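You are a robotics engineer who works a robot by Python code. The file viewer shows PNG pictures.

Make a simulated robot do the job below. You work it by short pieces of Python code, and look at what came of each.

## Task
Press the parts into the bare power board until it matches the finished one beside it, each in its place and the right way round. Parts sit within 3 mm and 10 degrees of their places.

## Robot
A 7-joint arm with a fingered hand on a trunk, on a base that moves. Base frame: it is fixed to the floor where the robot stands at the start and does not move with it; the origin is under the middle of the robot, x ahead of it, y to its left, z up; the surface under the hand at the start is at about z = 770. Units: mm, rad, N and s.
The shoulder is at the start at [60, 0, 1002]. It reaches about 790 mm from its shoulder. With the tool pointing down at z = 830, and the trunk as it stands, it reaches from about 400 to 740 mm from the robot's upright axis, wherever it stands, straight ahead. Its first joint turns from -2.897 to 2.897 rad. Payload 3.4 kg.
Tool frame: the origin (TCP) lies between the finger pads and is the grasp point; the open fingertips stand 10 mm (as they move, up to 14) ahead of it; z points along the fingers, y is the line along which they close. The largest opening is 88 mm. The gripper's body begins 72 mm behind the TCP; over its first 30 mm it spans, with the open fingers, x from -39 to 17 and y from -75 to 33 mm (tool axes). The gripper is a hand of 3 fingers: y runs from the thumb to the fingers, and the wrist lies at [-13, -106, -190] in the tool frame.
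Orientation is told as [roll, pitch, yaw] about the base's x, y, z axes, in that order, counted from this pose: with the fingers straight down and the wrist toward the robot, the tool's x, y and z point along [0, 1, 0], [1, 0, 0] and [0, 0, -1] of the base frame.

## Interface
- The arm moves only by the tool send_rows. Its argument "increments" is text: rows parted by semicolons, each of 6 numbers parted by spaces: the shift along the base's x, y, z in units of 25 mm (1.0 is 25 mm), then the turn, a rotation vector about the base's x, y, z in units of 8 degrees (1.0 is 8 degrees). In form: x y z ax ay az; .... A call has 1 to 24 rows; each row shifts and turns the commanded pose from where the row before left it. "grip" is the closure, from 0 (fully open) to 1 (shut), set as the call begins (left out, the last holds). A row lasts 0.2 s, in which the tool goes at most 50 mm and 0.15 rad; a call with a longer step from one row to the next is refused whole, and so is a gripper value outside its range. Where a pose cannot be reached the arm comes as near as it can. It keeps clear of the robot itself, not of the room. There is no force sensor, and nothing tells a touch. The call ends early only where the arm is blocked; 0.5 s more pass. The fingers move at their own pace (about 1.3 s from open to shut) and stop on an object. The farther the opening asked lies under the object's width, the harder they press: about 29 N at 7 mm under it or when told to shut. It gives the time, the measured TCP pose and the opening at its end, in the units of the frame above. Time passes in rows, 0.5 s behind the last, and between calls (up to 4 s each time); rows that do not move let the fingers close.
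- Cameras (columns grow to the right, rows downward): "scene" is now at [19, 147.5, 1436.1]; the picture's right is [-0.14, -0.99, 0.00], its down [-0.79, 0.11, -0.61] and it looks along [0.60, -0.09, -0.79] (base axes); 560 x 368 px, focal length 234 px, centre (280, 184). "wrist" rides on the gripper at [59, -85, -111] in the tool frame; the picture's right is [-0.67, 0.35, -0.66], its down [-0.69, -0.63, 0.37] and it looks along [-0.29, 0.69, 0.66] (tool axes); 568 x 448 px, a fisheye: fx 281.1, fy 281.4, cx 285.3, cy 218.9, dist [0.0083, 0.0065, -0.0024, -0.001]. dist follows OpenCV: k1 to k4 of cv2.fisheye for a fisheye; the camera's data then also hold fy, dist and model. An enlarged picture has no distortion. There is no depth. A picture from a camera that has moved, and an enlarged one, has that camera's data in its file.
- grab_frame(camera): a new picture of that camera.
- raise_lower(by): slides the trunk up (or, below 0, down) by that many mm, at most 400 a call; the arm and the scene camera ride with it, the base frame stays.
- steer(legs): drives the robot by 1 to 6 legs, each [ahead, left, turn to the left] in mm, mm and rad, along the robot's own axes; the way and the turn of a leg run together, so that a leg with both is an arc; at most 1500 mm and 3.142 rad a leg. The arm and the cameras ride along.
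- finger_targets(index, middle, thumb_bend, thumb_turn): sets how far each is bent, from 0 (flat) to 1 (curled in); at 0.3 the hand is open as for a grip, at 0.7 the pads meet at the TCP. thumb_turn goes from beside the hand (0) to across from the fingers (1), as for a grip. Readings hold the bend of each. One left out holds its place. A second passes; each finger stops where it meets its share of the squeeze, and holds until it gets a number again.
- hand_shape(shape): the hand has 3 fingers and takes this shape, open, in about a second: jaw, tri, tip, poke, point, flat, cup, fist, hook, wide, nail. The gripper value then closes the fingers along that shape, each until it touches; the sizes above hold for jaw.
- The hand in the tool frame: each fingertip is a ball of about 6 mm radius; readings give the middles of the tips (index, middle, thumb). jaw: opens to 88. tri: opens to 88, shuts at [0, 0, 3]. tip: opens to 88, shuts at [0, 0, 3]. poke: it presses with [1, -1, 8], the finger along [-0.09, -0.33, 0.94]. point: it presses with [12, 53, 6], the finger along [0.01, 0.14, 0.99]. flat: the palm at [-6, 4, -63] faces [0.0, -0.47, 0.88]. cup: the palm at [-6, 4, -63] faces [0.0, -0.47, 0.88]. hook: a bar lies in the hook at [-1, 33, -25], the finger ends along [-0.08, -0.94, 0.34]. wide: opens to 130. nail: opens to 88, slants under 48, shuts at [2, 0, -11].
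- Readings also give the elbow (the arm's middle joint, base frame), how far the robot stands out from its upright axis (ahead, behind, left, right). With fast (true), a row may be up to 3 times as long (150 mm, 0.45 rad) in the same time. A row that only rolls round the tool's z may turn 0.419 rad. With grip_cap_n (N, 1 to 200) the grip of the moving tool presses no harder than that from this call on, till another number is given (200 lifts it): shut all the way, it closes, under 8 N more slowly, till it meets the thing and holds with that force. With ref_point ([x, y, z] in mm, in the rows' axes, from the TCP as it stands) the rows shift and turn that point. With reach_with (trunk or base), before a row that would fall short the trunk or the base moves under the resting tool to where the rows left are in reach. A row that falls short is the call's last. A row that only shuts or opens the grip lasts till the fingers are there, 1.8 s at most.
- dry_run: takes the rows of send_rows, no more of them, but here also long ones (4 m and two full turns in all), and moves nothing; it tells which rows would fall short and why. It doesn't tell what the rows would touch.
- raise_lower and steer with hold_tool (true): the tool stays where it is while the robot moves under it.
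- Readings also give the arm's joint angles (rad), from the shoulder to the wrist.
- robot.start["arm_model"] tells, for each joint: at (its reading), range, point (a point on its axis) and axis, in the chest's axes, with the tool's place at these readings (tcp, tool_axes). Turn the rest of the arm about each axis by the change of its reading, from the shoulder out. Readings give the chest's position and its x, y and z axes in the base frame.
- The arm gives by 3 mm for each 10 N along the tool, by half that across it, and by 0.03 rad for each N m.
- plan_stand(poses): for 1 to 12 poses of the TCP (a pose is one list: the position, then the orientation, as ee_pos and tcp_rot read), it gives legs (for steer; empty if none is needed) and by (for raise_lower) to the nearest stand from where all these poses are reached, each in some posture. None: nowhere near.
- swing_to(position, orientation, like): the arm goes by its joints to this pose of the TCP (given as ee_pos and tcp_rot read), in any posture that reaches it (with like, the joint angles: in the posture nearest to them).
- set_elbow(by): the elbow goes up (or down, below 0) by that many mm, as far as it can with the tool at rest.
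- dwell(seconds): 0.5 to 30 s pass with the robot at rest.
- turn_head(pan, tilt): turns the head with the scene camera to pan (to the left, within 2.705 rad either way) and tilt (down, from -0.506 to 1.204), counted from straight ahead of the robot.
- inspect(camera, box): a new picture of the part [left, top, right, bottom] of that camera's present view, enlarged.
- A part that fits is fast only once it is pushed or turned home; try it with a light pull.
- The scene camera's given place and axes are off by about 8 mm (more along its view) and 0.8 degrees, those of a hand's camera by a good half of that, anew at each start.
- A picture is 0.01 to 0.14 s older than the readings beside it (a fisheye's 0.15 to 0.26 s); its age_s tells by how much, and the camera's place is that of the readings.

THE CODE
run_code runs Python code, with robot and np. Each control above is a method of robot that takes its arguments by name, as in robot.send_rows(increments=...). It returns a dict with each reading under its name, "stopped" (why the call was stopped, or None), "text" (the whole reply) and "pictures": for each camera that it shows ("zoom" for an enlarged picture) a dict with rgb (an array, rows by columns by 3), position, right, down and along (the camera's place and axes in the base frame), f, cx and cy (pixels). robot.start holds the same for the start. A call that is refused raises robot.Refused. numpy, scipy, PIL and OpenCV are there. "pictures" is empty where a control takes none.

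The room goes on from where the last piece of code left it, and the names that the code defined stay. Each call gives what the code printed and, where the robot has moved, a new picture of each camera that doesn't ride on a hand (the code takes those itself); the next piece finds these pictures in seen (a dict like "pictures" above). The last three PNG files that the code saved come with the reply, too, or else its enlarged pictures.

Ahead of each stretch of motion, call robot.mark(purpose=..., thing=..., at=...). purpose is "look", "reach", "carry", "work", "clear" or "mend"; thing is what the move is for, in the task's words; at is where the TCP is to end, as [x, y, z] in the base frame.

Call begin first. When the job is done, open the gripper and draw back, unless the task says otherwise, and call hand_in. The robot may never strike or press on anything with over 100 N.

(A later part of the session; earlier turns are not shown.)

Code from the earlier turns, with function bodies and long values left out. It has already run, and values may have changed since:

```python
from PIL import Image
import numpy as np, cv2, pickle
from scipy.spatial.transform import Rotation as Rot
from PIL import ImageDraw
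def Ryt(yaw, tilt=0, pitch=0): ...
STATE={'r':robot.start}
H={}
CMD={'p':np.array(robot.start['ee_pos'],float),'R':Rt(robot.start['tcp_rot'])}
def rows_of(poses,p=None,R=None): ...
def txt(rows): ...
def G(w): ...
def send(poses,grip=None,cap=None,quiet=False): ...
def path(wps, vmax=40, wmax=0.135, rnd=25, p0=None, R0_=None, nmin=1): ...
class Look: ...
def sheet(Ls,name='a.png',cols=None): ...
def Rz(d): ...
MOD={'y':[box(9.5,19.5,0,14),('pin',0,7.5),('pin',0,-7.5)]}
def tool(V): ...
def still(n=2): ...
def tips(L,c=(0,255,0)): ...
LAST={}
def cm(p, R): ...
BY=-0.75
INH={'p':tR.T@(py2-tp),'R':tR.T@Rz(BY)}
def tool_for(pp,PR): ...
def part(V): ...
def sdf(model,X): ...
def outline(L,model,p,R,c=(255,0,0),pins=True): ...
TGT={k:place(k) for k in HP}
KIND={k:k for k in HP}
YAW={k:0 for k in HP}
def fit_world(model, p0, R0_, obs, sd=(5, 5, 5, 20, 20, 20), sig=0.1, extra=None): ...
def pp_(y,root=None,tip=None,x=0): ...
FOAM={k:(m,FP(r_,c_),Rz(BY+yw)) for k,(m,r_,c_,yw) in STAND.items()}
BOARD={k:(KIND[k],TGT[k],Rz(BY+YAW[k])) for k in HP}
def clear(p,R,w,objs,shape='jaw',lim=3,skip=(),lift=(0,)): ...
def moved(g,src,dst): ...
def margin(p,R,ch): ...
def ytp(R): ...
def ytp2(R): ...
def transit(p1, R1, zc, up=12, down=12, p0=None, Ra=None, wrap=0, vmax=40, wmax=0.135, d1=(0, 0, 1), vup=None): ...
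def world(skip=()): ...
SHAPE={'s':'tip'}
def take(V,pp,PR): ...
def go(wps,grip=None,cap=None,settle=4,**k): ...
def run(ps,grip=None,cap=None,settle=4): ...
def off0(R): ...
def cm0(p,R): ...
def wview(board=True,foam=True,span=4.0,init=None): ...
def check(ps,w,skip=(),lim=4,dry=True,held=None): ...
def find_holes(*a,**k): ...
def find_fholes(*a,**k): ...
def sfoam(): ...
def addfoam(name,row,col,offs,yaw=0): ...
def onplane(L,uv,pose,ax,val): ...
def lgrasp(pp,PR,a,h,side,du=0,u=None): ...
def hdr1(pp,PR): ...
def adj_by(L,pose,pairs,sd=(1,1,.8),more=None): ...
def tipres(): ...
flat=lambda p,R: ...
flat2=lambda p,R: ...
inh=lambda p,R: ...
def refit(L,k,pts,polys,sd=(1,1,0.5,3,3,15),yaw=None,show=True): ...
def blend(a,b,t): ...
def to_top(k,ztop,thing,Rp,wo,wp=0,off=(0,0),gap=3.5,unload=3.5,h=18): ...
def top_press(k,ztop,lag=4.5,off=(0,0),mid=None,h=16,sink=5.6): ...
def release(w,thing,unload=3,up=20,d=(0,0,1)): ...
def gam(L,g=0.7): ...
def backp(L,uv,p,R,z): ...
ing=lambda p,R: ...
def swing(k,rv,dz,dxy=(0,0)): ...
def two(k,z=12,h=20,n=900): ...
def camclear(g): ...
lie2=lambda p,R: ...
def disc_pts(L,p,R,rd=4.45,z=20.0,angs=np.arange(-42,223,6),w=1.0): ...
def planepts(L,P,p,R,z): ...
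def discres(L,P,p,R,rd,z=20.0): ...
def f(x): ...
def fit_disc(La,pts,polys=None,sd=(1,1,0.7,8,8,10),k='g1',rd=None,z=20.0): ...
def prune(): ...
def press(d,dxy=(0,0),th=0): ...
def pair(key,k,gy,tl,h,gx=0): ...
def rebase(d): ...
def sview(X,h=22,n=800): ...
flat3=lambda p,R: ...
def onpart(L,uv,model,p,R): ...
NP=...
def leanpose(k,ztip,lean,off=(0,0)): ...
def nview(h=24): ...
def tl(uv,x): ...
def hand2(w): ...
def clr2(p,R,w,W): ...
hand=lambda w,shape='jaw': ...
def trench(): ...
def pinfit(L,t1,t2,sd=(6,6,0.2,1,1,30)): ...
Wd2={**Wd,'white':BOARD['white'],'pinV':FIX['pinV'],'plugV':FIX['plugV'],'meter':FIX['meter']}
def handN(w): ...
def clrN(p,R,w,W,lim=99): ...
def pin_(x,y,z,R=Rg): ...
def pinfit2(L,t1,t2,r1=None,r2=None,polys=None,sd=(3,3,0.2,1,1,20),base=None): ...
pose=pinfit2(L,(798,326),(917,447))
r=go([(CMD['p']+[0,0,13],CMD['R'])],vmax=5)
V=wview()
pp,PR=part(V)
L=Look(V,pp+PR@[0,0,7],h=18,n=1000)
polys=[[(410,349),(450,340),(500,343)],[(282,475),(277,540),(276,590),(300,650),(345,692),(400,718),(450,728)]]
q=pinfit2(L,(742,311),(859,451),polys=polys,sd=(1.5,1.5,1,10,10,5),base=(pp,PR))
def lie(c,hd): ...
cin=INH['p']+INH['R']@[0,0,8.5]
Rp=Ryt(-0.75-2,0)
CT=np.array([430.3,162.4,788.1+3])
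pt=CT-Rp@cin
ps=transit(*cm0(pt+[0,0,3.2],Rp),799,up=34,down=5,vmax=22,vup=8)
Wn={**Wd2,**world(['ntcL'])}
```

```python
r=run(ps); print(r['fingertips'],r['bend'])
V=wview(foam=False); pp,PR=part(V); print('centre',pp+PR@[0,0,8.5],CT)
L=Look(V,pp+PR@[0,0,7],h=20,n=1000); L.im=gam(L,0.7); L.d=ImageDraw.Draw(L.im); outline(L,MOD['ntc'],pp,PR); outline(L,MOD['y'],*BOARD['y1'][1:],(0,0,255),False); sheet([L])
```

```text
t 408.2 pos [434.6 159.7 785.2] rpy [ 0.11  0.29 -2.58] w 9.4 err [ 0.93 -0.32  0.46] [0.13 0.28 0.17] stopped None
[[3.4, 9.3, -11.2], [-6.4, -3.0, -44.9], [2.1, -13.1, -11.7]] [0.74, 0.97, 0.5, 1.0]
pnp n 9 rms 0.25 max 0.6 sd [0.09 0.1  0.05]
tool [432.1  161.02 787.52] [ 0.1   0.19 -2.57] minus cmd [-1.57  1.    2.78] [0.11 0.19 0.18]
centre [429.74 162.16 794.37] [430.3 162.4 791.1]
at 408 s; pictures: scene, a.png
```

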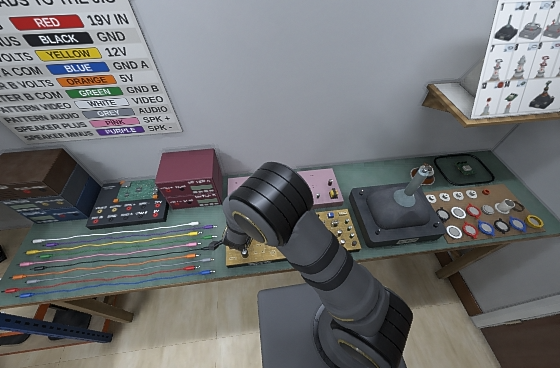

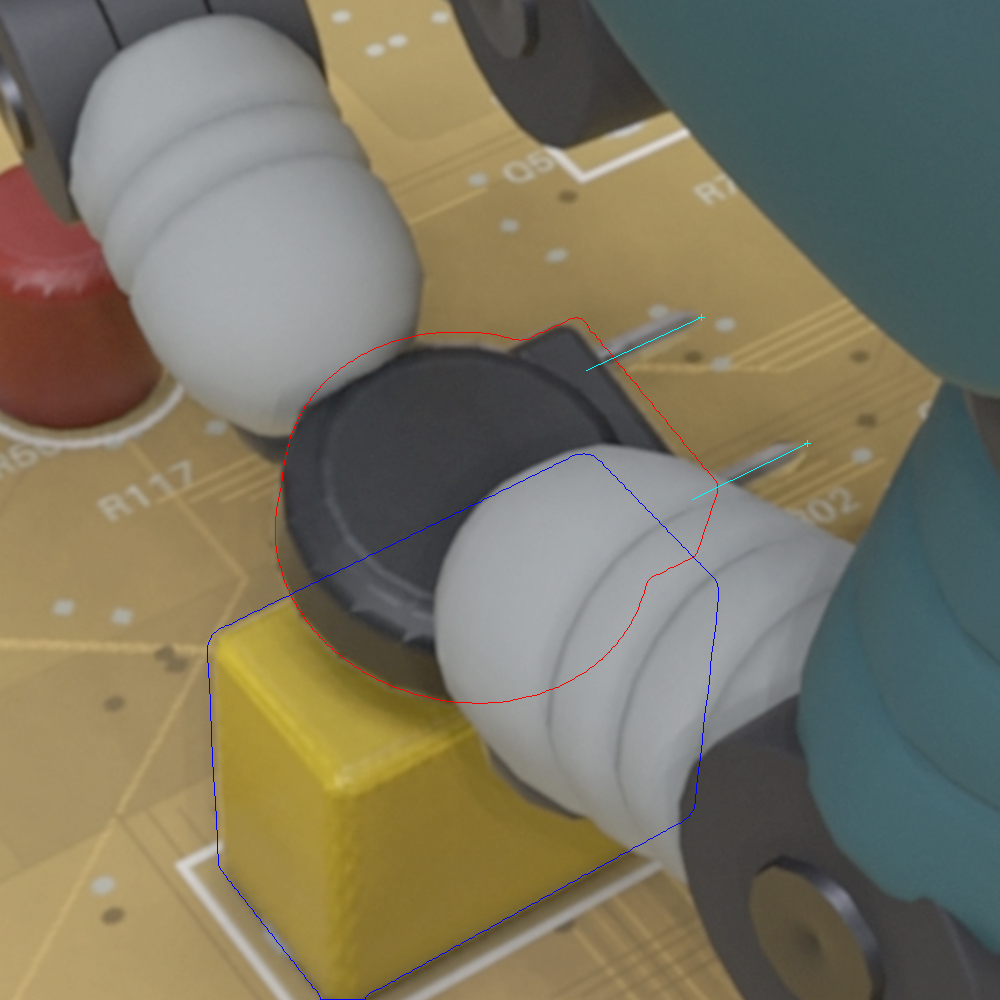

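```python
go([cm(pt+[0.2,0,0.2],Rp)],vmax=2,settle=1)
r=send(still(4),grip=G(24),cap=10); print(r['fingertips'])
V=wview(foam=False); pose=lie(CT+[0.2,0,0],-90.75)
L=Look(V,CT,h=20,n=1000); L.im=gam(L,0.7); L.d=ImageDraw.Draw(L.im); outline(L,MOD['ntc'],*pose); outline(L,MOD['y'],*BOARD['y1'][1:],(0,0,255),False); sheet([L])
```

```text
t 409.3 pos [435.6 159.8 783.1] rpy [ 0.   -0.29 -3.09] w 9.5 err [ 1.14 -0.44  1.42] [ 0.1  -0.1  -0.16] stopped None
t 411.1 pos [435.7 159.9 782.6] rpy [ 0.   -0.29 -3.09] w 24.2 err [ 1.24 -0.34  0.92] [ 0.1  -0.1  -0.16] stopped None
[[1.9, 17.4, -9.8], [-6.9, -3.0, -39.4], [1.9, -19.3, -12.7]]
pnp n 9 rms 0.31 max 0.7 sd [0.09 0.09 0.05]
tool [433.46 161.48 784.92] [-0.01 -0.33 -3.05] minus cmd [-0.99  1.24  3.24] [ 0.09 -0.15 -0.11]
at 411 s; pictures: scene, a.png
```

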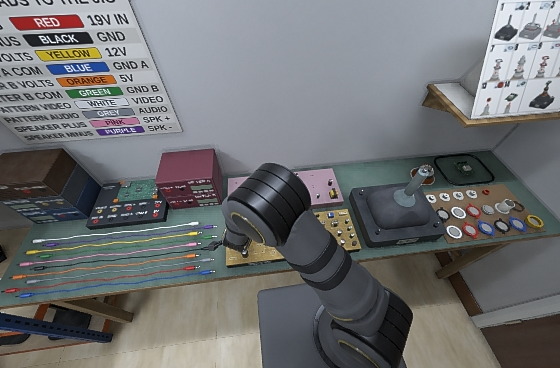

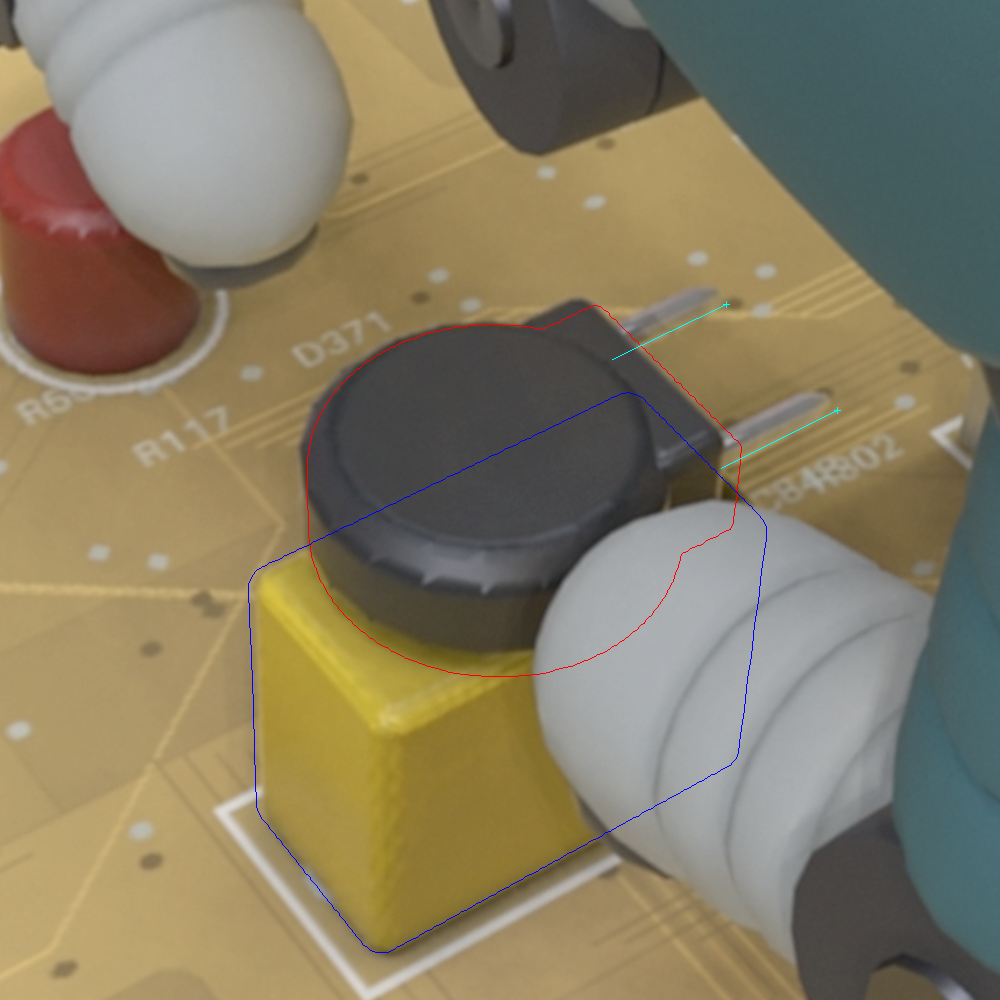

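```python
polys=[[(520,323),(470,322),(425,330),(365,358),(318,403),(301,455),(307,540),(330,590),(375,630),(430,650),(490,655)]]
pose=pinfit2(L,(718,291),(830,398),polys=polys,sd=(2,2,0.15,0.5,0.5,10))
L.reset(); L.im=gam(L,0.7); L.d=ImageDraw.Draw(L.im); outline(L,MOD['ntc'],*pose); sheet([L])
FOAM['ntcL']=('ntc',)+tuple(pose); ch=STATE['r']['chest position']; print(ch,BOARD['ntc'],YAW['ntc'])
Wn={**{k:Wd2[k] for k in('board','foam','pinV','plugV','meter')},**world(['ntcL'])}
def near(d,lim=8): return {k:v for k,v in d.items() if v<lim}
for a in (37,45,52,60,66):
    g=lgrasp(*pose,a,9.0,+1,0); g2=moved(g,pose,BOARD['ntc'][1:]); m1,m2=margin(*g,ch),margin(*g2,ch)
    cam=g[0]+g[1]@[59,-85,-111]
    print(a,ytp2(g[1]).round(),round(m1[0]),round(m1[1],2),near(clr2(*g,24,Wn)),clear(*g,24,Wn,'tip',12),cam.round(),'|',ytp2(g2[1]).round(),round(m2[0]),round(m2[1],2),near(clr2(*g2,13,Wn)),near(clr2(*g2,20,Wn)))
```

```text
p [431.1  153.69 791.08] z [-0.01  1.   -0.  ] y [ 1.    0.01 -0.  ] rms 0.78 sd [0.14 0.11 0.15 0.44 0.48 0.55]
centre [431.04 162.19 791.07] heading -89.569951460322
[35.5, -69.0, 1082.2] ('ntc', array([466.74, 122.2 , 771.97]), array([[ 1.  ,  0.01,  0.  ],
       [-0.01,  1.  , -0.  ],
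       [-0.  ,  0.  ,  1.  ]])) 0
37 [  0.   0. -37.] 0 0.85 {'By1': 6.4, 'By2': 6.9} {'By1': 6.6, 'By2': 6.9, 'Bfuse': 9.4} [345. 277. 847.] | [89.  0. 53.] 0 0.3 {'board': 2.0, 'Bfuse': 6.9} {'board': 2.0, 'Bfuse': 6.3}
45 [  0.   0. -45.] 0 0.97 {'By1': 6.4, 'By2': 6.6} {'By1': 6.6, 'By2': 6.6, 'Bchoke': 9.6, 'Bfuse': 9.3} [345. 284. 830.] | [89.  0. 45.] 0 0.56 {'board': 2.1, 'Bfuse': 7.0} {'board': 2.1, 'Bfuse': 6.4}
52 [  0.   0. -52.] 0 0.87 {'By1': 6.4, 'By2': 6.2, 'Bchoke': 7.9} {'By1': 6.6, 'By2': 6.1, 'Bchoke': 7.5, 'Bfuse': 9.2} [345. 288. 815.] | [89.  0. 38.] 0 0.69 {'board': 2.1, 'Bfuse': 7.0} {'board': 2.1, 'Bfuse': 6.4}
60 [  0.   0. -60.] 0 0.74 {'By1': 6.4, 'By2': 5.7, 'Bchoke': 5.4} {'By1': 6.6, 'By2': 5.6, 'Bchoke': 4.9, 'Bfuse': 9.0, 'Bwhite': 10.1} [345. 290. 797.] | [89.  0. 30.] 0 0.86 {'board': 2.1, 'Bfuse': 7.0} {'board': 2.1, 'Bfuse': 6.4}
66 [  0.   0. -66.] 0 0.65 {'By1': 6.4, 'By2': 5.3, 'Bchoke': 3.5} {'By1': 6.6, 'By2': 5.2, 'Bchoke': 3.1, 'Bfuse': 8.7, 'Bwhite': 7.3} [345. 290. 784.] | [89.  0. 24.] 0 0.93 {'board': 2.1, 'Bfuse': 7.0} {'board': 2.1, 'Bfuse': 6.5}
at 411 s; pictures: a.png
```

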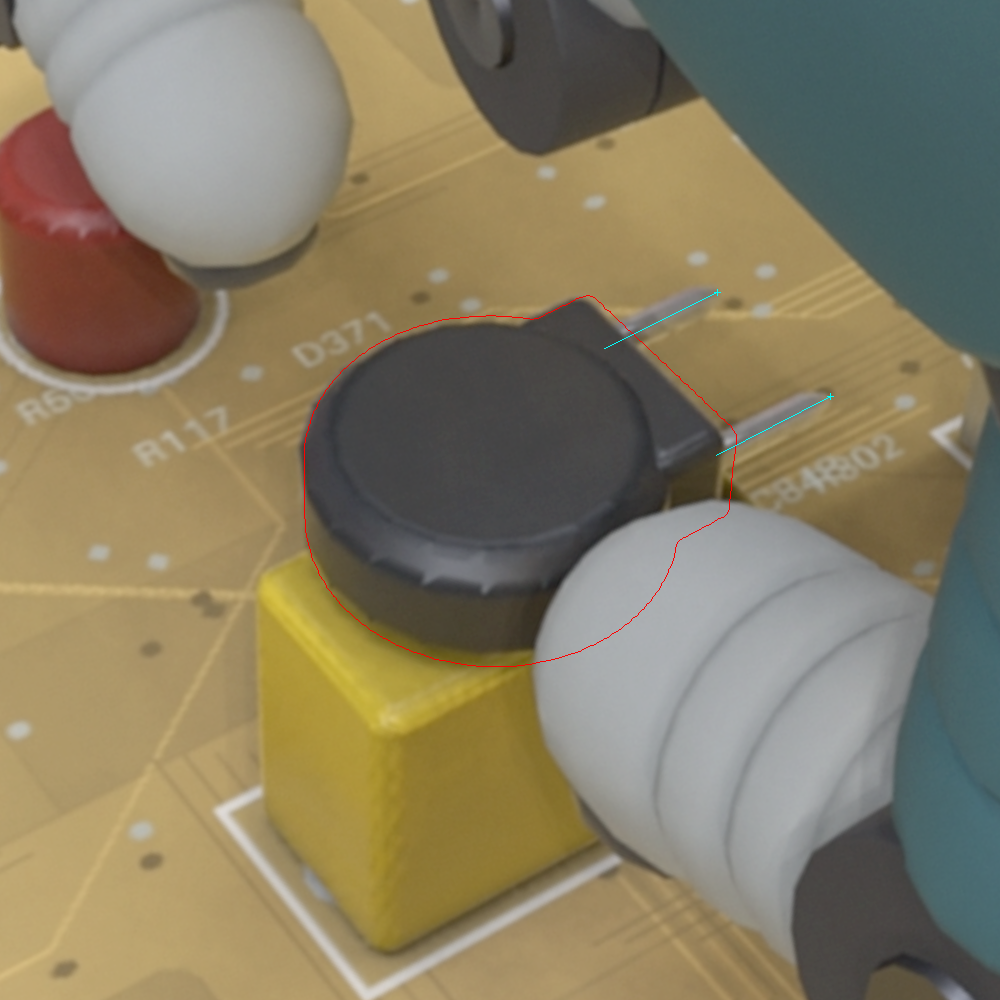

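```python
g=lgrasp(*pose,50,8.9,+1,0); print(g[0],ytp2(g[1]))
tp,tR=tool(LAST['V'])
Rm=Ryt(0,-35); pm=g[0]+[0,17,27]
ps=path([cm(tp+[-0.5,0,14],tR),cm0(pm,Rm)],vmax=12,wmax=0.11,rnd=6)
Wa={**Wn,'ntc':FOAM['ntcL']}
for p,R in ps: print((p+off0(R)).round(),near(clrN(p+off0(R),R,24,Wa),12))
print(near(clr2(pm,Rm,88,Wa),25),near(clr2(pm,Rm,24,Wa),25))
print(robot.dry_run(increments=txt(rows_of(ps)))['text'][:60])
```

```text
[431.02 164.48 793.18] [  0.43   0.   -50.02]
[433. 161. 789.] {'By1': 8.9, 'By2': 7.0, 'ntc': 3.7}
[433. 162. 797.] {'ntc': 9.8}
[433. 164. 802.] {}
[432. 168. 805.] {}
[432. 171. 809.] {}
[432. 174. 812.] {}
[431. 178. 816.] {}
[431. 180. 819.] {}
[431. 181. 820.] {}
{'Bbig': 20.3, 'Bchoke': 20.1} {'ntc': 23.5}
every row is in reach
fingertips at the last pose, as now be
at 411 s; pictures: scene
```

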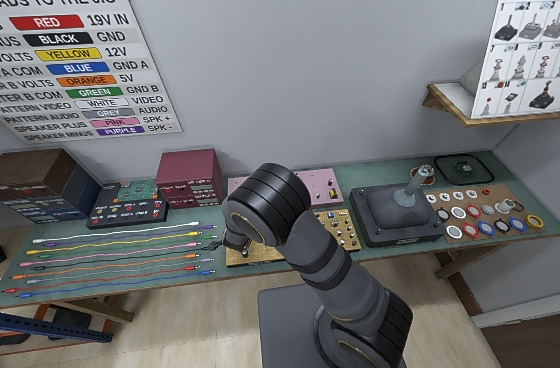

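```python
robot.mark(purpose='mend',thing='thermistor: grip it anew by its rim',at=list(g[0]))
run(ps,settle=0)
r=robot.hand_shape(shape='tip'); STATE['r']=r; SHAPE['s']='tip'
pa=g[0]-g[1][:,2]*9
ps=path([cm0(pm+[0,0,-3],Ryt(0,-46)),cm0(pa,g[1])],vmax=5,wmax=0.07,rnd=3)
print(len(ps),[round(p[2]) for p,R in ps])
r=run(ps,grip=G(24),cap=12); print(r['fingertips'])
V=wview(foam=False); tp,tR=tool(V); c_=pose[0]+pose[1]@[0,0,8.5]
L=Look(V,c_+[0,3,3],h=22,n=1000); L.im=gam(L,0.7); L.d=ImageDraw.Draw(L.im); outline(L,MOD['ntc'],*pose); tips(L)
LS=sview(c_,26,1000); LS.im=gam(LS,0.7); LS.d=ImageDraw.Draw(LS.im); outline(LS,MOD['ntc'],*pose); sheet([L,LS])
```

```text
t 413.4 pos [432.6 179.4 818.3] rpy [-35.18   0.11  -0.06] w 24.2 err [ 0.6  -0.71  0.99] [-0.18  0.11 -0.06] stopped None
9 [817, 816, 815, 813, 809, 805, 801, 798, 796]
t 417.0 pos [432.7 168.5 796.8] rpy [-50.13   0.     0.23] w 22.6 err [ 0.76 -1.42  0.74] [-0.11 -0.   -0.2 ] stopped None
[[0.7, 17.7, 3.3], [-7.6, -2.5, -40.0], [-0.6, -18.1, 2.8]]
pnp n 8 rms 0.18 max 0.4 sd [0.05 0.04 0.03]
tool [430.37 170.07 799.55] [-50.11  -0.15   0.49] minus cmd [-1.57  0.15  3.49] [-0.09 -0.15  0.06]
pnp n 32 rms 0.27 max 0.8 sd [0.66 0.86 0.31]
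at 417 s; pictures: scene, a.png
```

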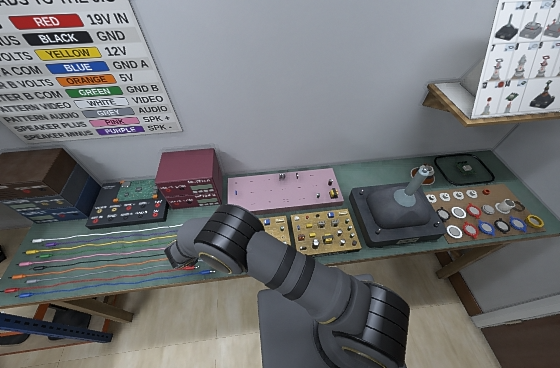

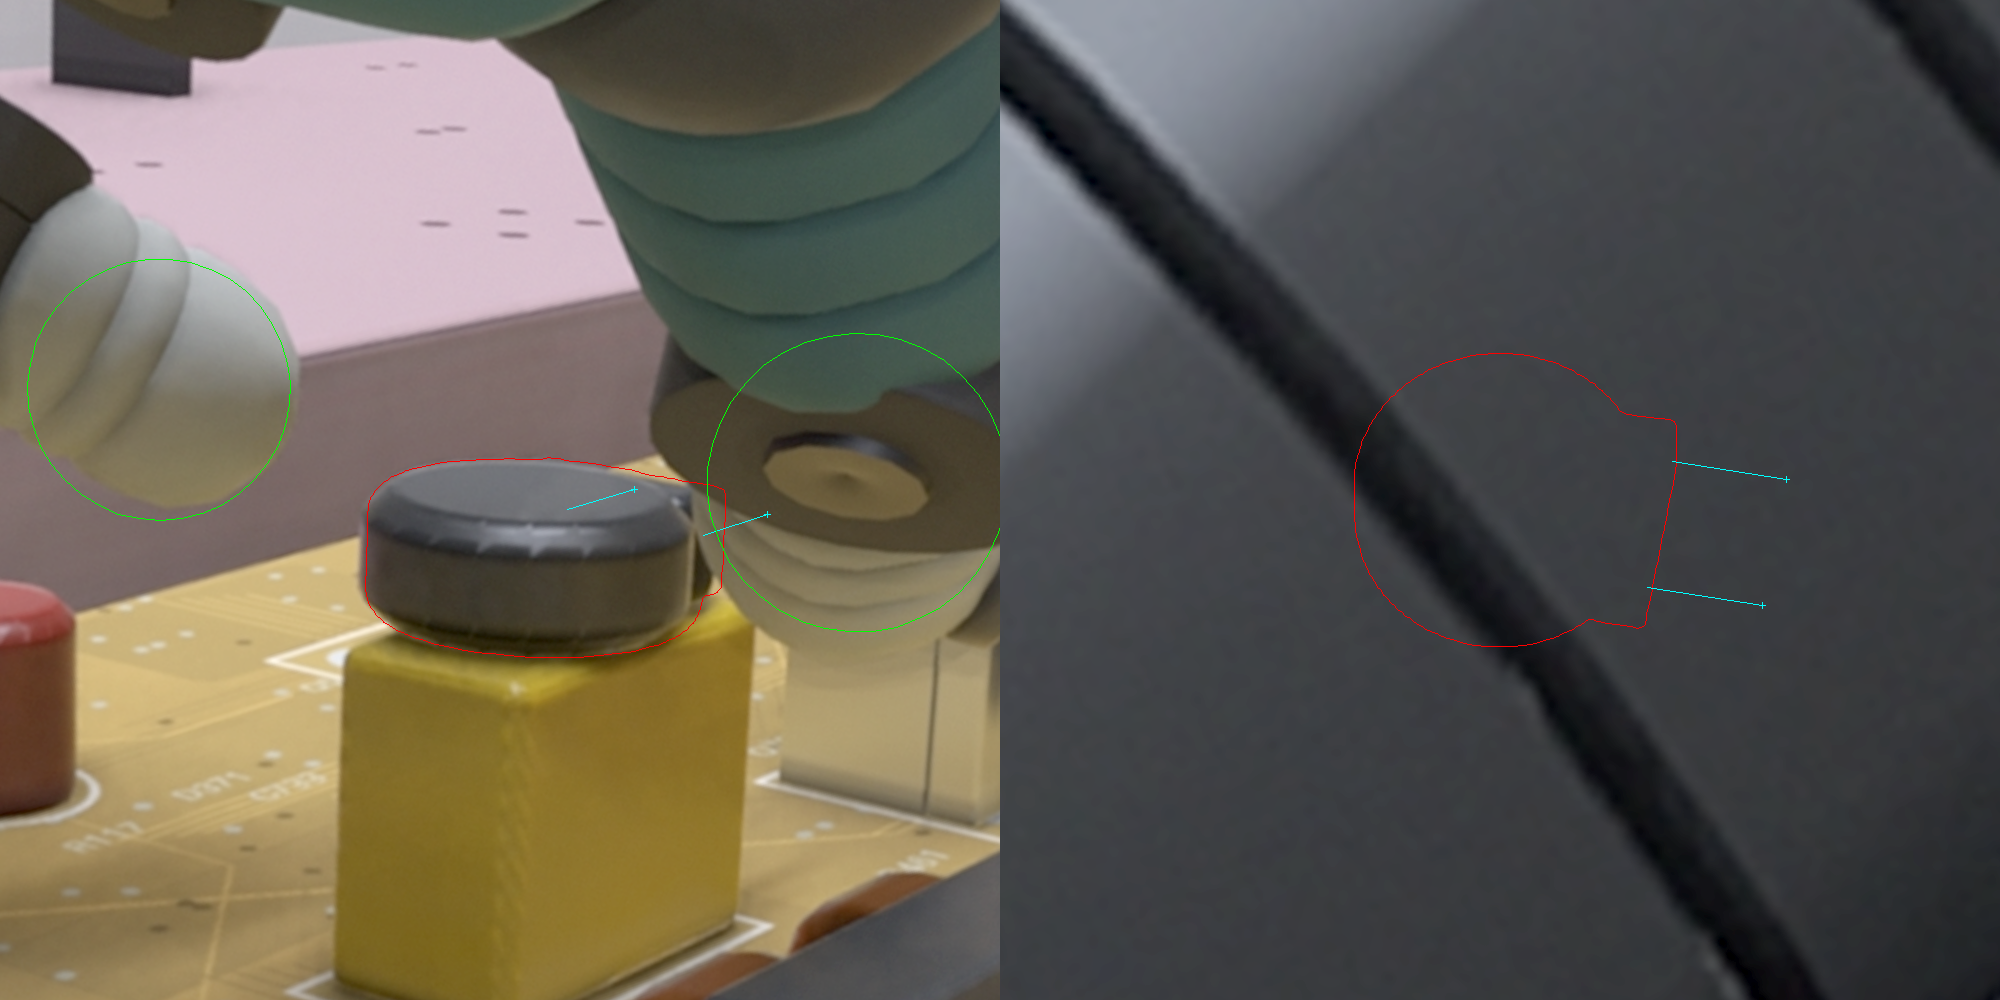

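```python
polys=[[(363,520),(380,492),(420,472),(480,462),(540,461),(600,468),(650,483)],[(361,540),(362,590),(385,618),(430,637),(500,648),(580,650),(650,634),(685,605)]]
c0=c_.copy()
P0=np.array([[x,y] for po in polys for x,y in po],float)
g=lgrasp(pose[0]+[0.15,0.15,0],pose[1],50,8.8,+1,-0.1)
go([cm(*g)],vmax=4,settle=1)
send(still(1),grip=1,cap=12,quiet=True); r=send(still(3)); print(r['fingertips'],r['bend'])
V=wview(foam=False); take(V,*pose)
L=Look(V,c_,h=16,n=1000); L.im=gam(L,0.7); L.d=ImageDraw.Draw(L.im); outline(L,MOD['ntc'],*pose); tips(L); sheet([L])
```

```text
t 418.2 pos [433.8 163.  790.9] rpy [-50.13   0.     0.23] w 22.6 err [ 1.06 -1.38  1.31] [-0.2  -0.16 -0.15] stopped None
t 420.3 pos [433.7 163.1 790.9] rpy [-50.13   0.     0.23] w 10.8 err [ 0.96 -1.28  1.31] [-0.2  -0.16 -0.15] stopped None
[[0.2, 10.0, 3.1], [-7.0, -1.8, -49.0], [0.3, -10.8, 1.8]] [0.66, 1.0, 0.65, 1.0]
pnp n 8 rms 0.20 max 0.5 sd [0.04 0.04 0.03]
tool [431.43 165.08 793.03] [-50.09  -0.14   0.48] minus cmd [-1.31  0.7   3.44] [-0.16 -0.29  0.11]
in hand [-5.81 -0.43  9.98]
at 420 s; pictures: scene, a.png
```

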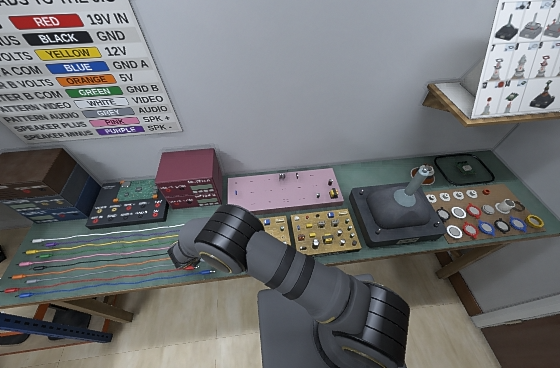

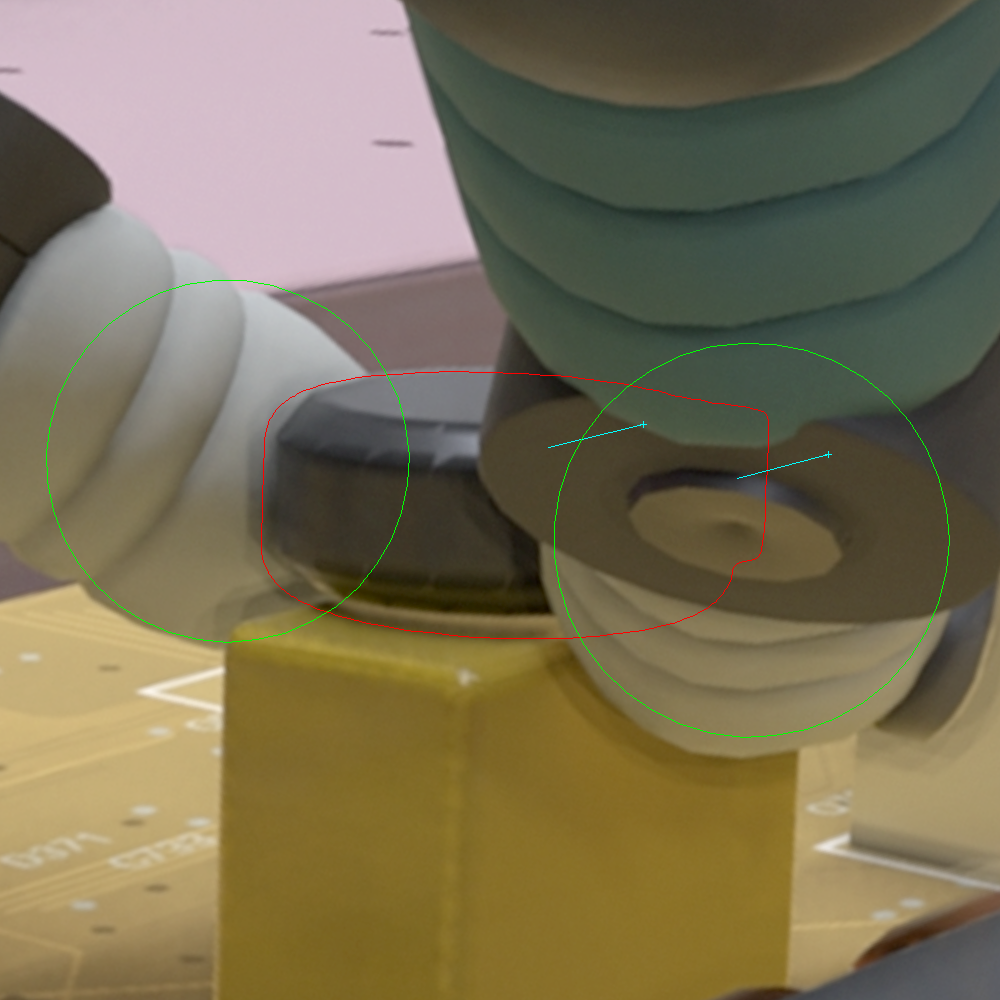

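```python
INH['p']=INH['p']+tool(V)[1].T@np.array([-0.35,-0.25,0.35])
Lref=Look(V,c_,h=11,n=900); Lref.im=gam(Lref,0.55); Lref.im.save('ref.png'); Vref=V; cref=tool(V)[1].T@(c_-tool(V)[0])
gs=tool_for(TGT['ntc'],Rz(BY)); print(gs[0],ytp2(gs[1]))
ps=transit(*cm0(*tool_for(TGT['ntc']+[0,0,10],Rz(BY))),812,up=10,down=10,vup=5,wmax=0.12)
ok=check(ps,11,['ntcL'],lim=6,held=(3,7.5,16))
for p,R in ps[::2]: print((p+off0(R)).round(),ytp2(R).round(),(p+R@[59,-85,-111]).round())
```

```text
[468.36 122.94 783.61] [88.99 -0.05 39.93]
21 rows; near: {'By1': (0, 4.5), 'held-board': (20, 4.0)}
every row is in reach
[432. 166. 799.] [  0.   0. -50.] [347. 287. 823.]
[435. 162. 810.] [  8.   0. -42.] [336. 266. 849.]
[439. 157. 812.] [ 17.   0. -33.] [326. 235. 871.]
[443. 153. 814.] [ 27.   0. -23.] [324. 200. 891.]
[447. 148. 815.] [ 37.   0. -13.] [330. 162. 907.]
[451. 143. 815.] [46.  0. -3.] [346. 126. 919.]
[455. 139. 814.] [56.  0.  6.] [369.  93. 929.]
[459. 134. 814.] [66.  0. 16.] [401.  66. 934.]
[463. 130. 812.] [75. -0. 26.] [437.  47. 935.]
[467. 125. 809.] [85. -0. 36.] [476.  37. 931.]
[468. 123. 794.] [89. -0. 40.] [493.  36. 914.]
at 420 s; pictures: scene, ref.png
```

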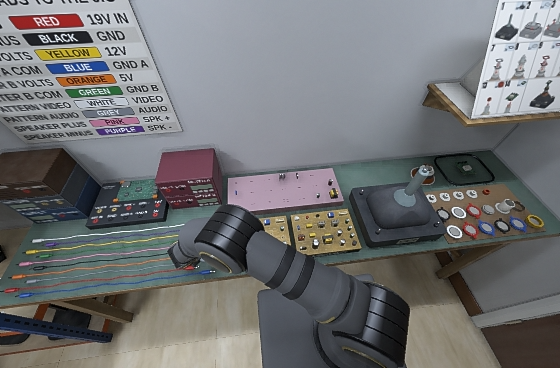

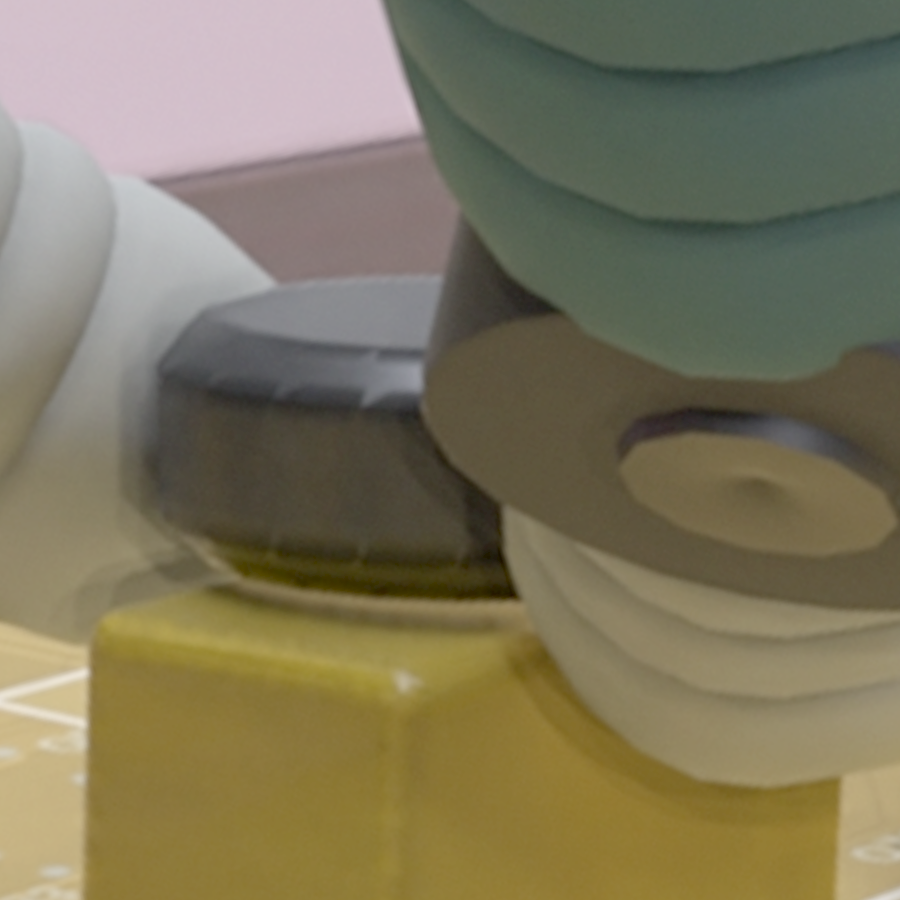

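```python
robot.mark(purpose='carry',thing='black disc thermistor',at=list(gs[0]))
r=run(ps); print(r['fingertips'],r['bend']); FOAM.pop('ntcL')
print(np.round(NP,2))
L,LS=nview(20)
Lc=Look(L.V,tool(L.V)[0]+tool(L.V)[1]@cref,h=11,n=900); gam(Lc,0.55).save('b.png')
```

```text
t 425.5 pos [471.2 121.2 792.2] rpy [39.82  0.11 88.87] w 11.1 err [ 2.3  -0.31  1.07] [-0.17 -0.1  -0.13] stopped None
[[1.8, 10.5, 2.8], [-7.0, -1.8, -49.0], [0.9, -10.1, 1.8]] [0.67, 1.0, 0.65, 1.0]
[[ 1.73  0.02 16.04]
 [ 1.69 -2.26 15.7 ]
 [ 1.69 -4.32 14.69]
 [-1.86 -2.27 15.68]
 [-1.85 -4.37 14.64]
 [-1.79 -5.98 13.08]
 [ 2.4   4.65  0.74]]
pnp n 19 rms 0.84 max 3.5 sd [0.06 0.04 0.02]
tool [468.9  122.65 793.97] [40.    0.25 88.97] minus cmd [0.01 1.14 2.84] [-0.3   0.08 -0.02]
part-target [ 0.53 -0.35 10.37] tips [ 0.52 -0.38  4.37] rot [-0.3   0.08 -0.02]
pnp n 35 rms 0.28 max 1.3 sd [0.61 0.72 0.23]
at 426 s; pictures: scene, a.png, b.png
```

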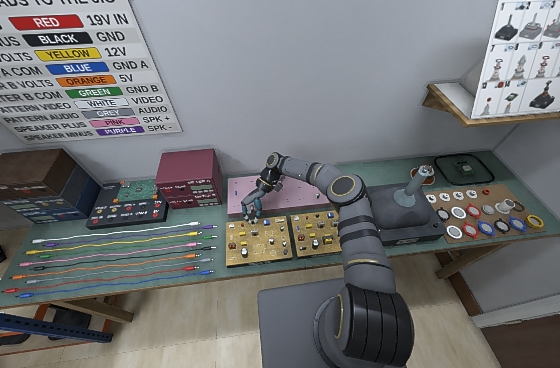

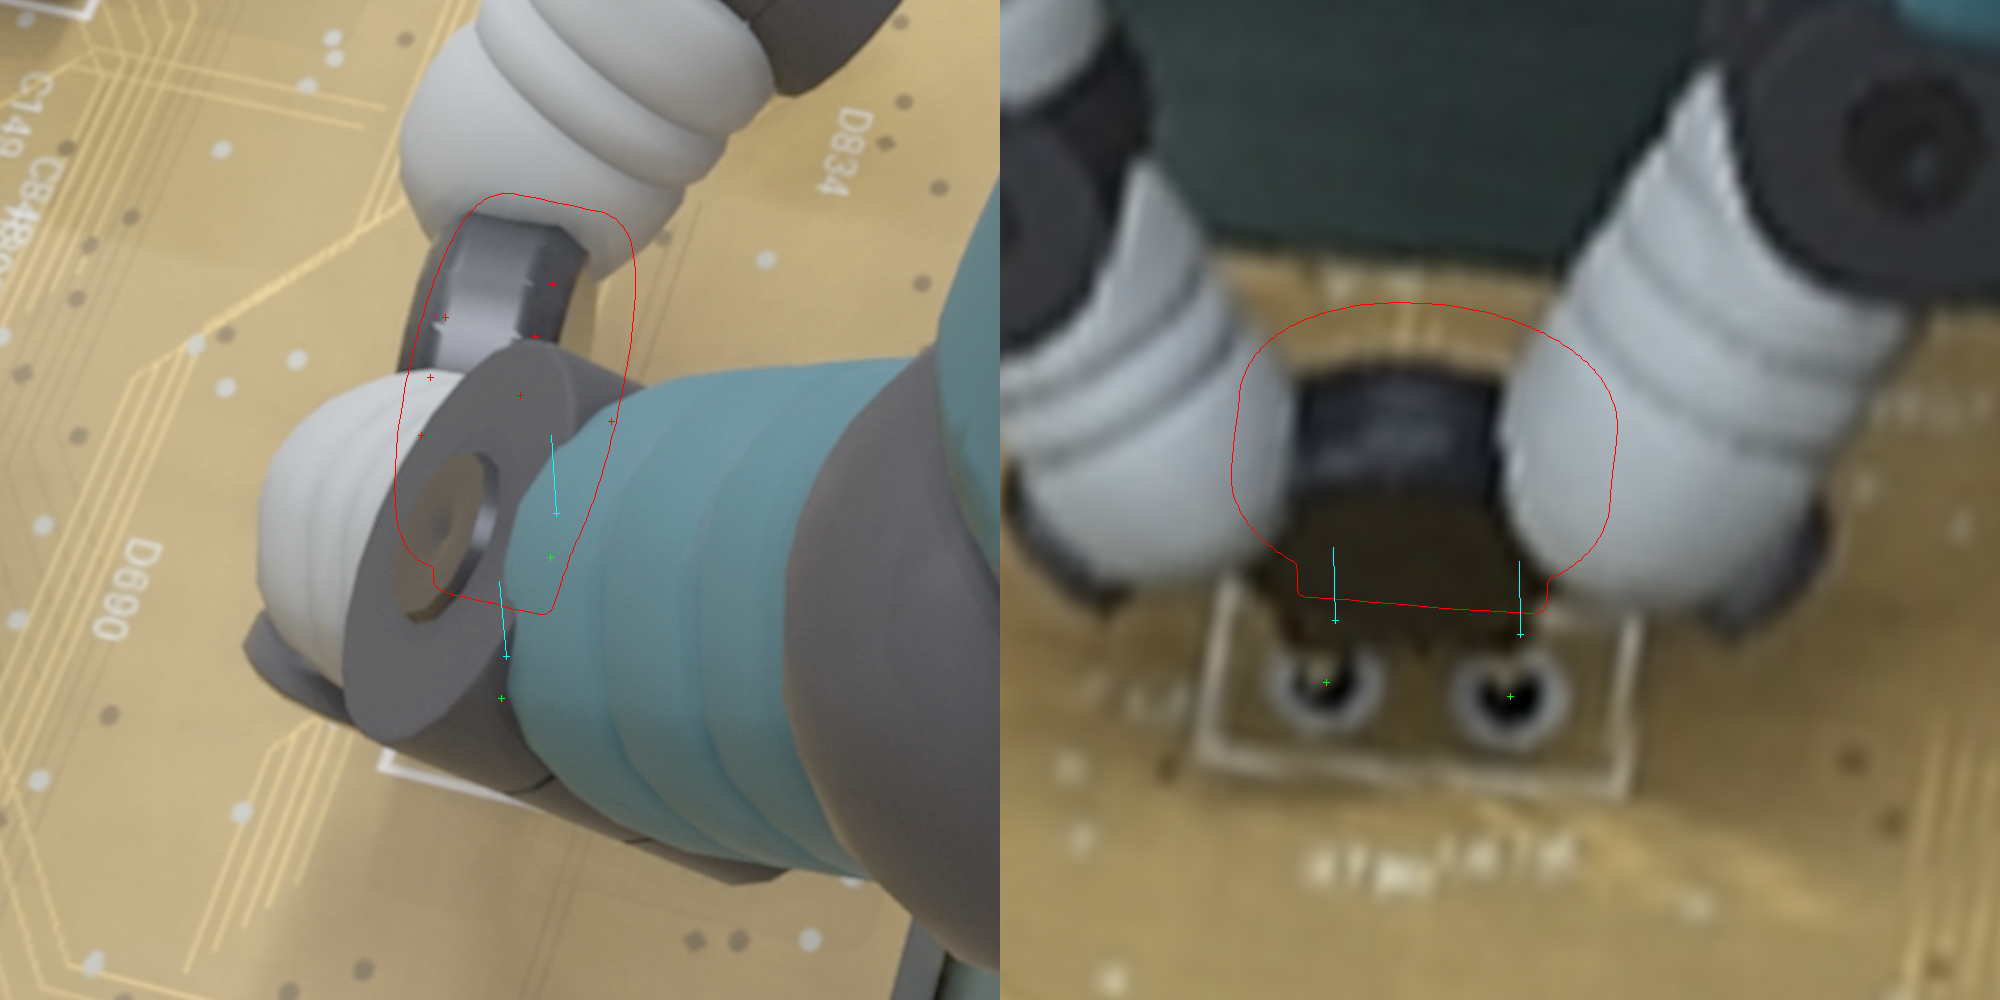

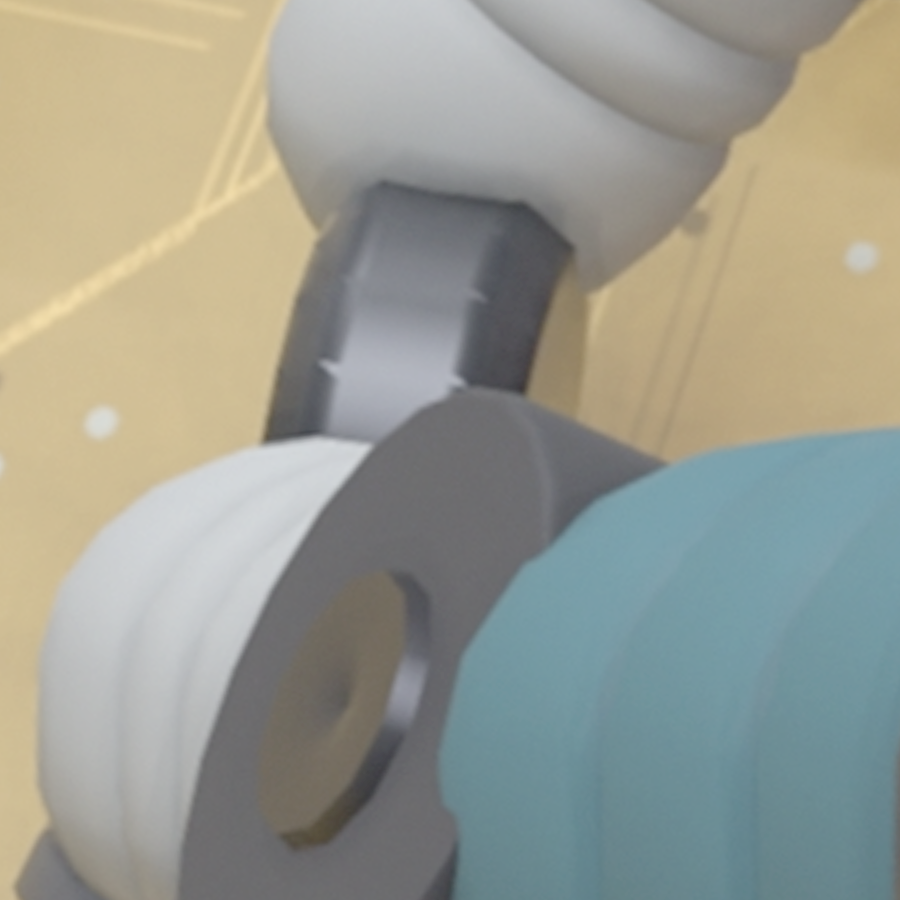

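```python
VS=LS.V; V=L.V
ims=[]
for i in range(6):
    La=Look(VS,TGT['ntc']+[0,0,6],h=12,n=960); ims.append(np.array(La.im,float))
print(np.abs(ims[0]-ims[1]).mean())
La.im=Image.fromarray(np.clip(255*((np.mean(ims,0)/255.)**0.55)*1.25-30,0,255).astype(np.uint8)); La.d=ImageDraw.Draw(La.im)
Lb=Look(V,part(V)[0]+[0,0,12],h=9,n=960); Lb.im=gam(Lb,0.6)
sheet([Lb,La])
print(V.pose()[1],VS.pose()[1])
```

```text
0.7694542100694445
[495.18  43.54 909.84] [  58.79   84.04 1519.95]
at 426 s; pictures: a.png
```

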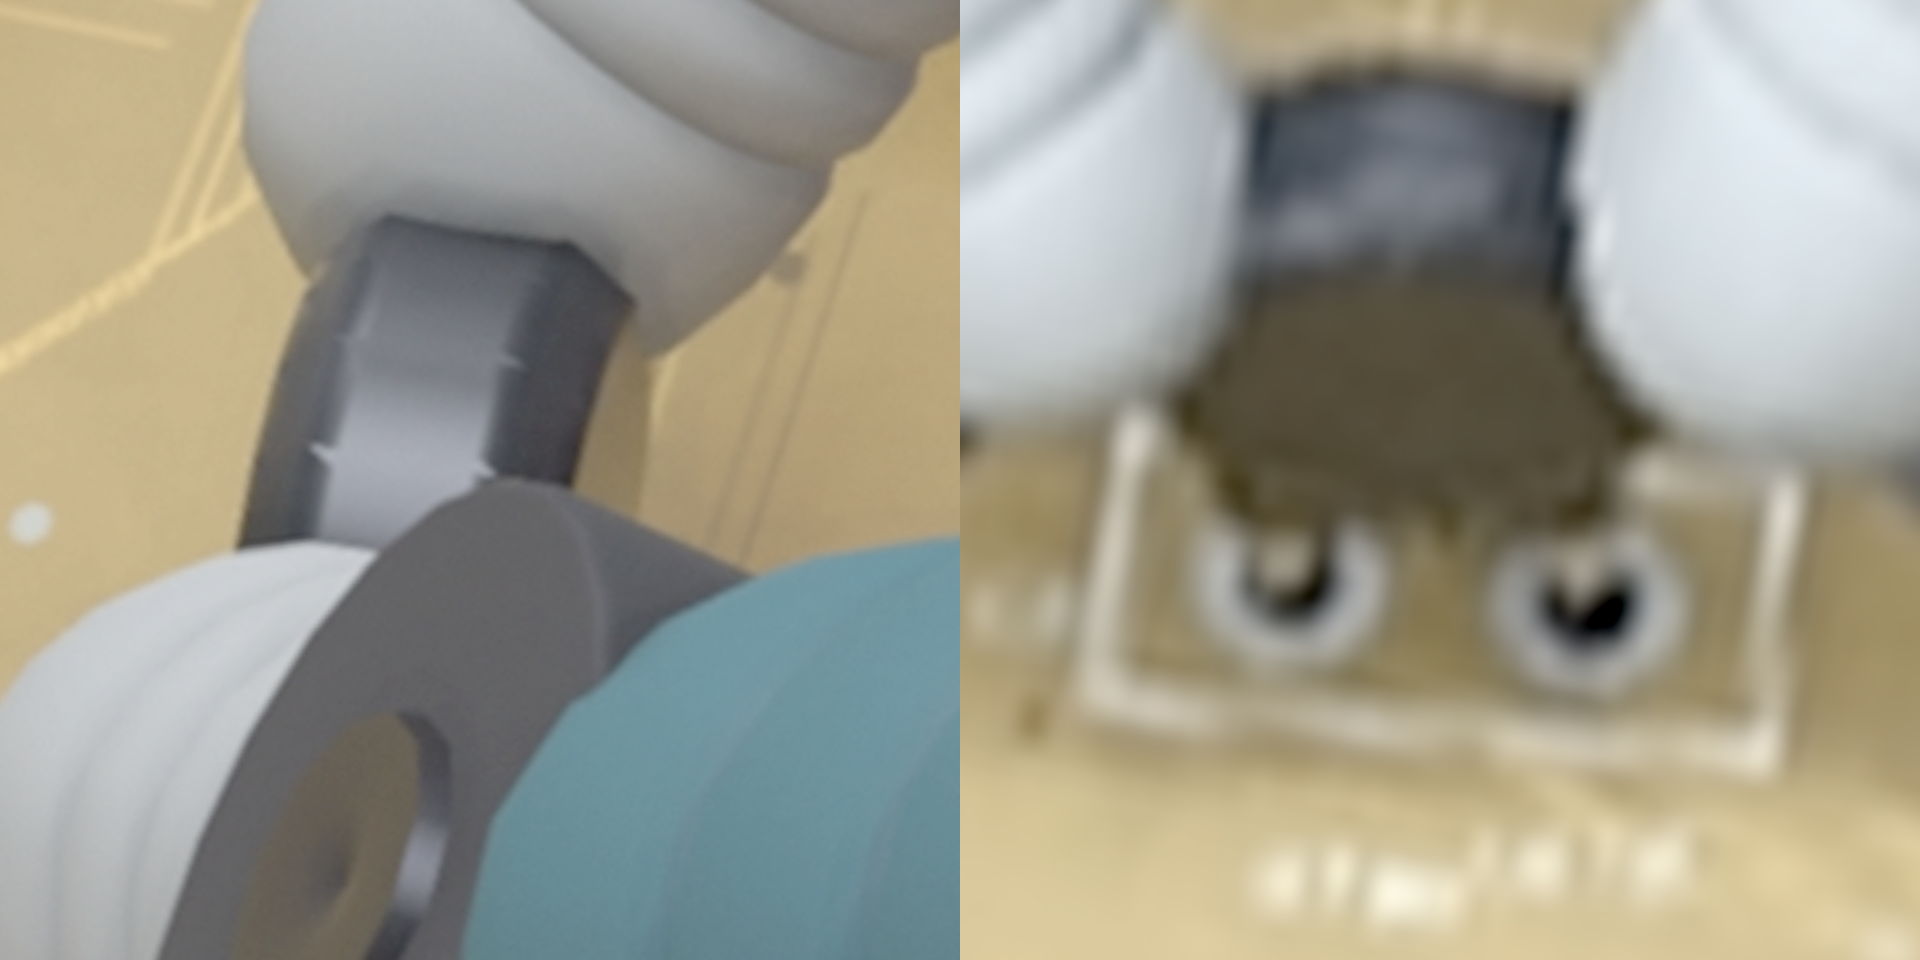

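```python
print(La.uv(np.array([H['ntc',0],H['ntc',1]])))
pp,PR=part(V); pp=pp+tool(V)[1]@[1.1,0.6,-0.15]
ys=La.uv(np.array([pp+PR@[0,3.75,-6],pp+PR@[0,-3.75,-6]])); print(ys)
obs=[(Lb,[((0,0,16.04),(427,348)),((0,-2.3,15.68),(405,463))],[[(305,297),(272,380),(247,490),(240,540)],[(650,375),(648,440),(641,520)]]),
     (La,[((0,3.75,-5.8),(322,586)),((0,-3.75,-5.8),(618,608))],None)]
q=fit_world(MOD['ntc'],pp,PR,obs,sd=(0.8,0.8,0.6,5,8,5))
print(q[0]-TGT['ntc'],q[0]+q[1]@[0,0,-6]-TGT['ntc'],q[0]+q[1]@[0,0,8.5]-TGT['ntc'],np.degrees(Rot.from_matrix(q[1]@Rz(BY).T).as_rotvec()))
print('pinch',tool(V)[0]+tool(V)[1]@((V.tips[0]+V.tips[2])/2)-TGT['ntc'])
A,B=Lb.im.copy(),La.im.copy()
for X in (Lb,La): X.d=ImageDraw.Draw(X.im); outline(X,MOD['ntc'],*q); X.dot([q[0]+q[1]@x for x in NP],(255,0,0))
sheet([Lb,La]); Lb.im,La.im=A,B
```

```text
[[332.47 582.59]
 [629.64 608.02]]
[[320.99 490.34]
 [619.29 514.9 ]]
p [465.14 122.31 781.46] z [0.08 0.   1.  ] y [-0.01  1.   -0.  ] rms 1.04 sd [0.08 0.06 0.25 0.41 0.55 0.57]
[-1.61  0.11  9.49] [-2.08  0.09  3.5 ] [-0.93  0.13 17.96] [-0.1   4.55  1.42]
pinch [-0.35  0.69 21.1 ]
at 426 s; pictures: a.png
```

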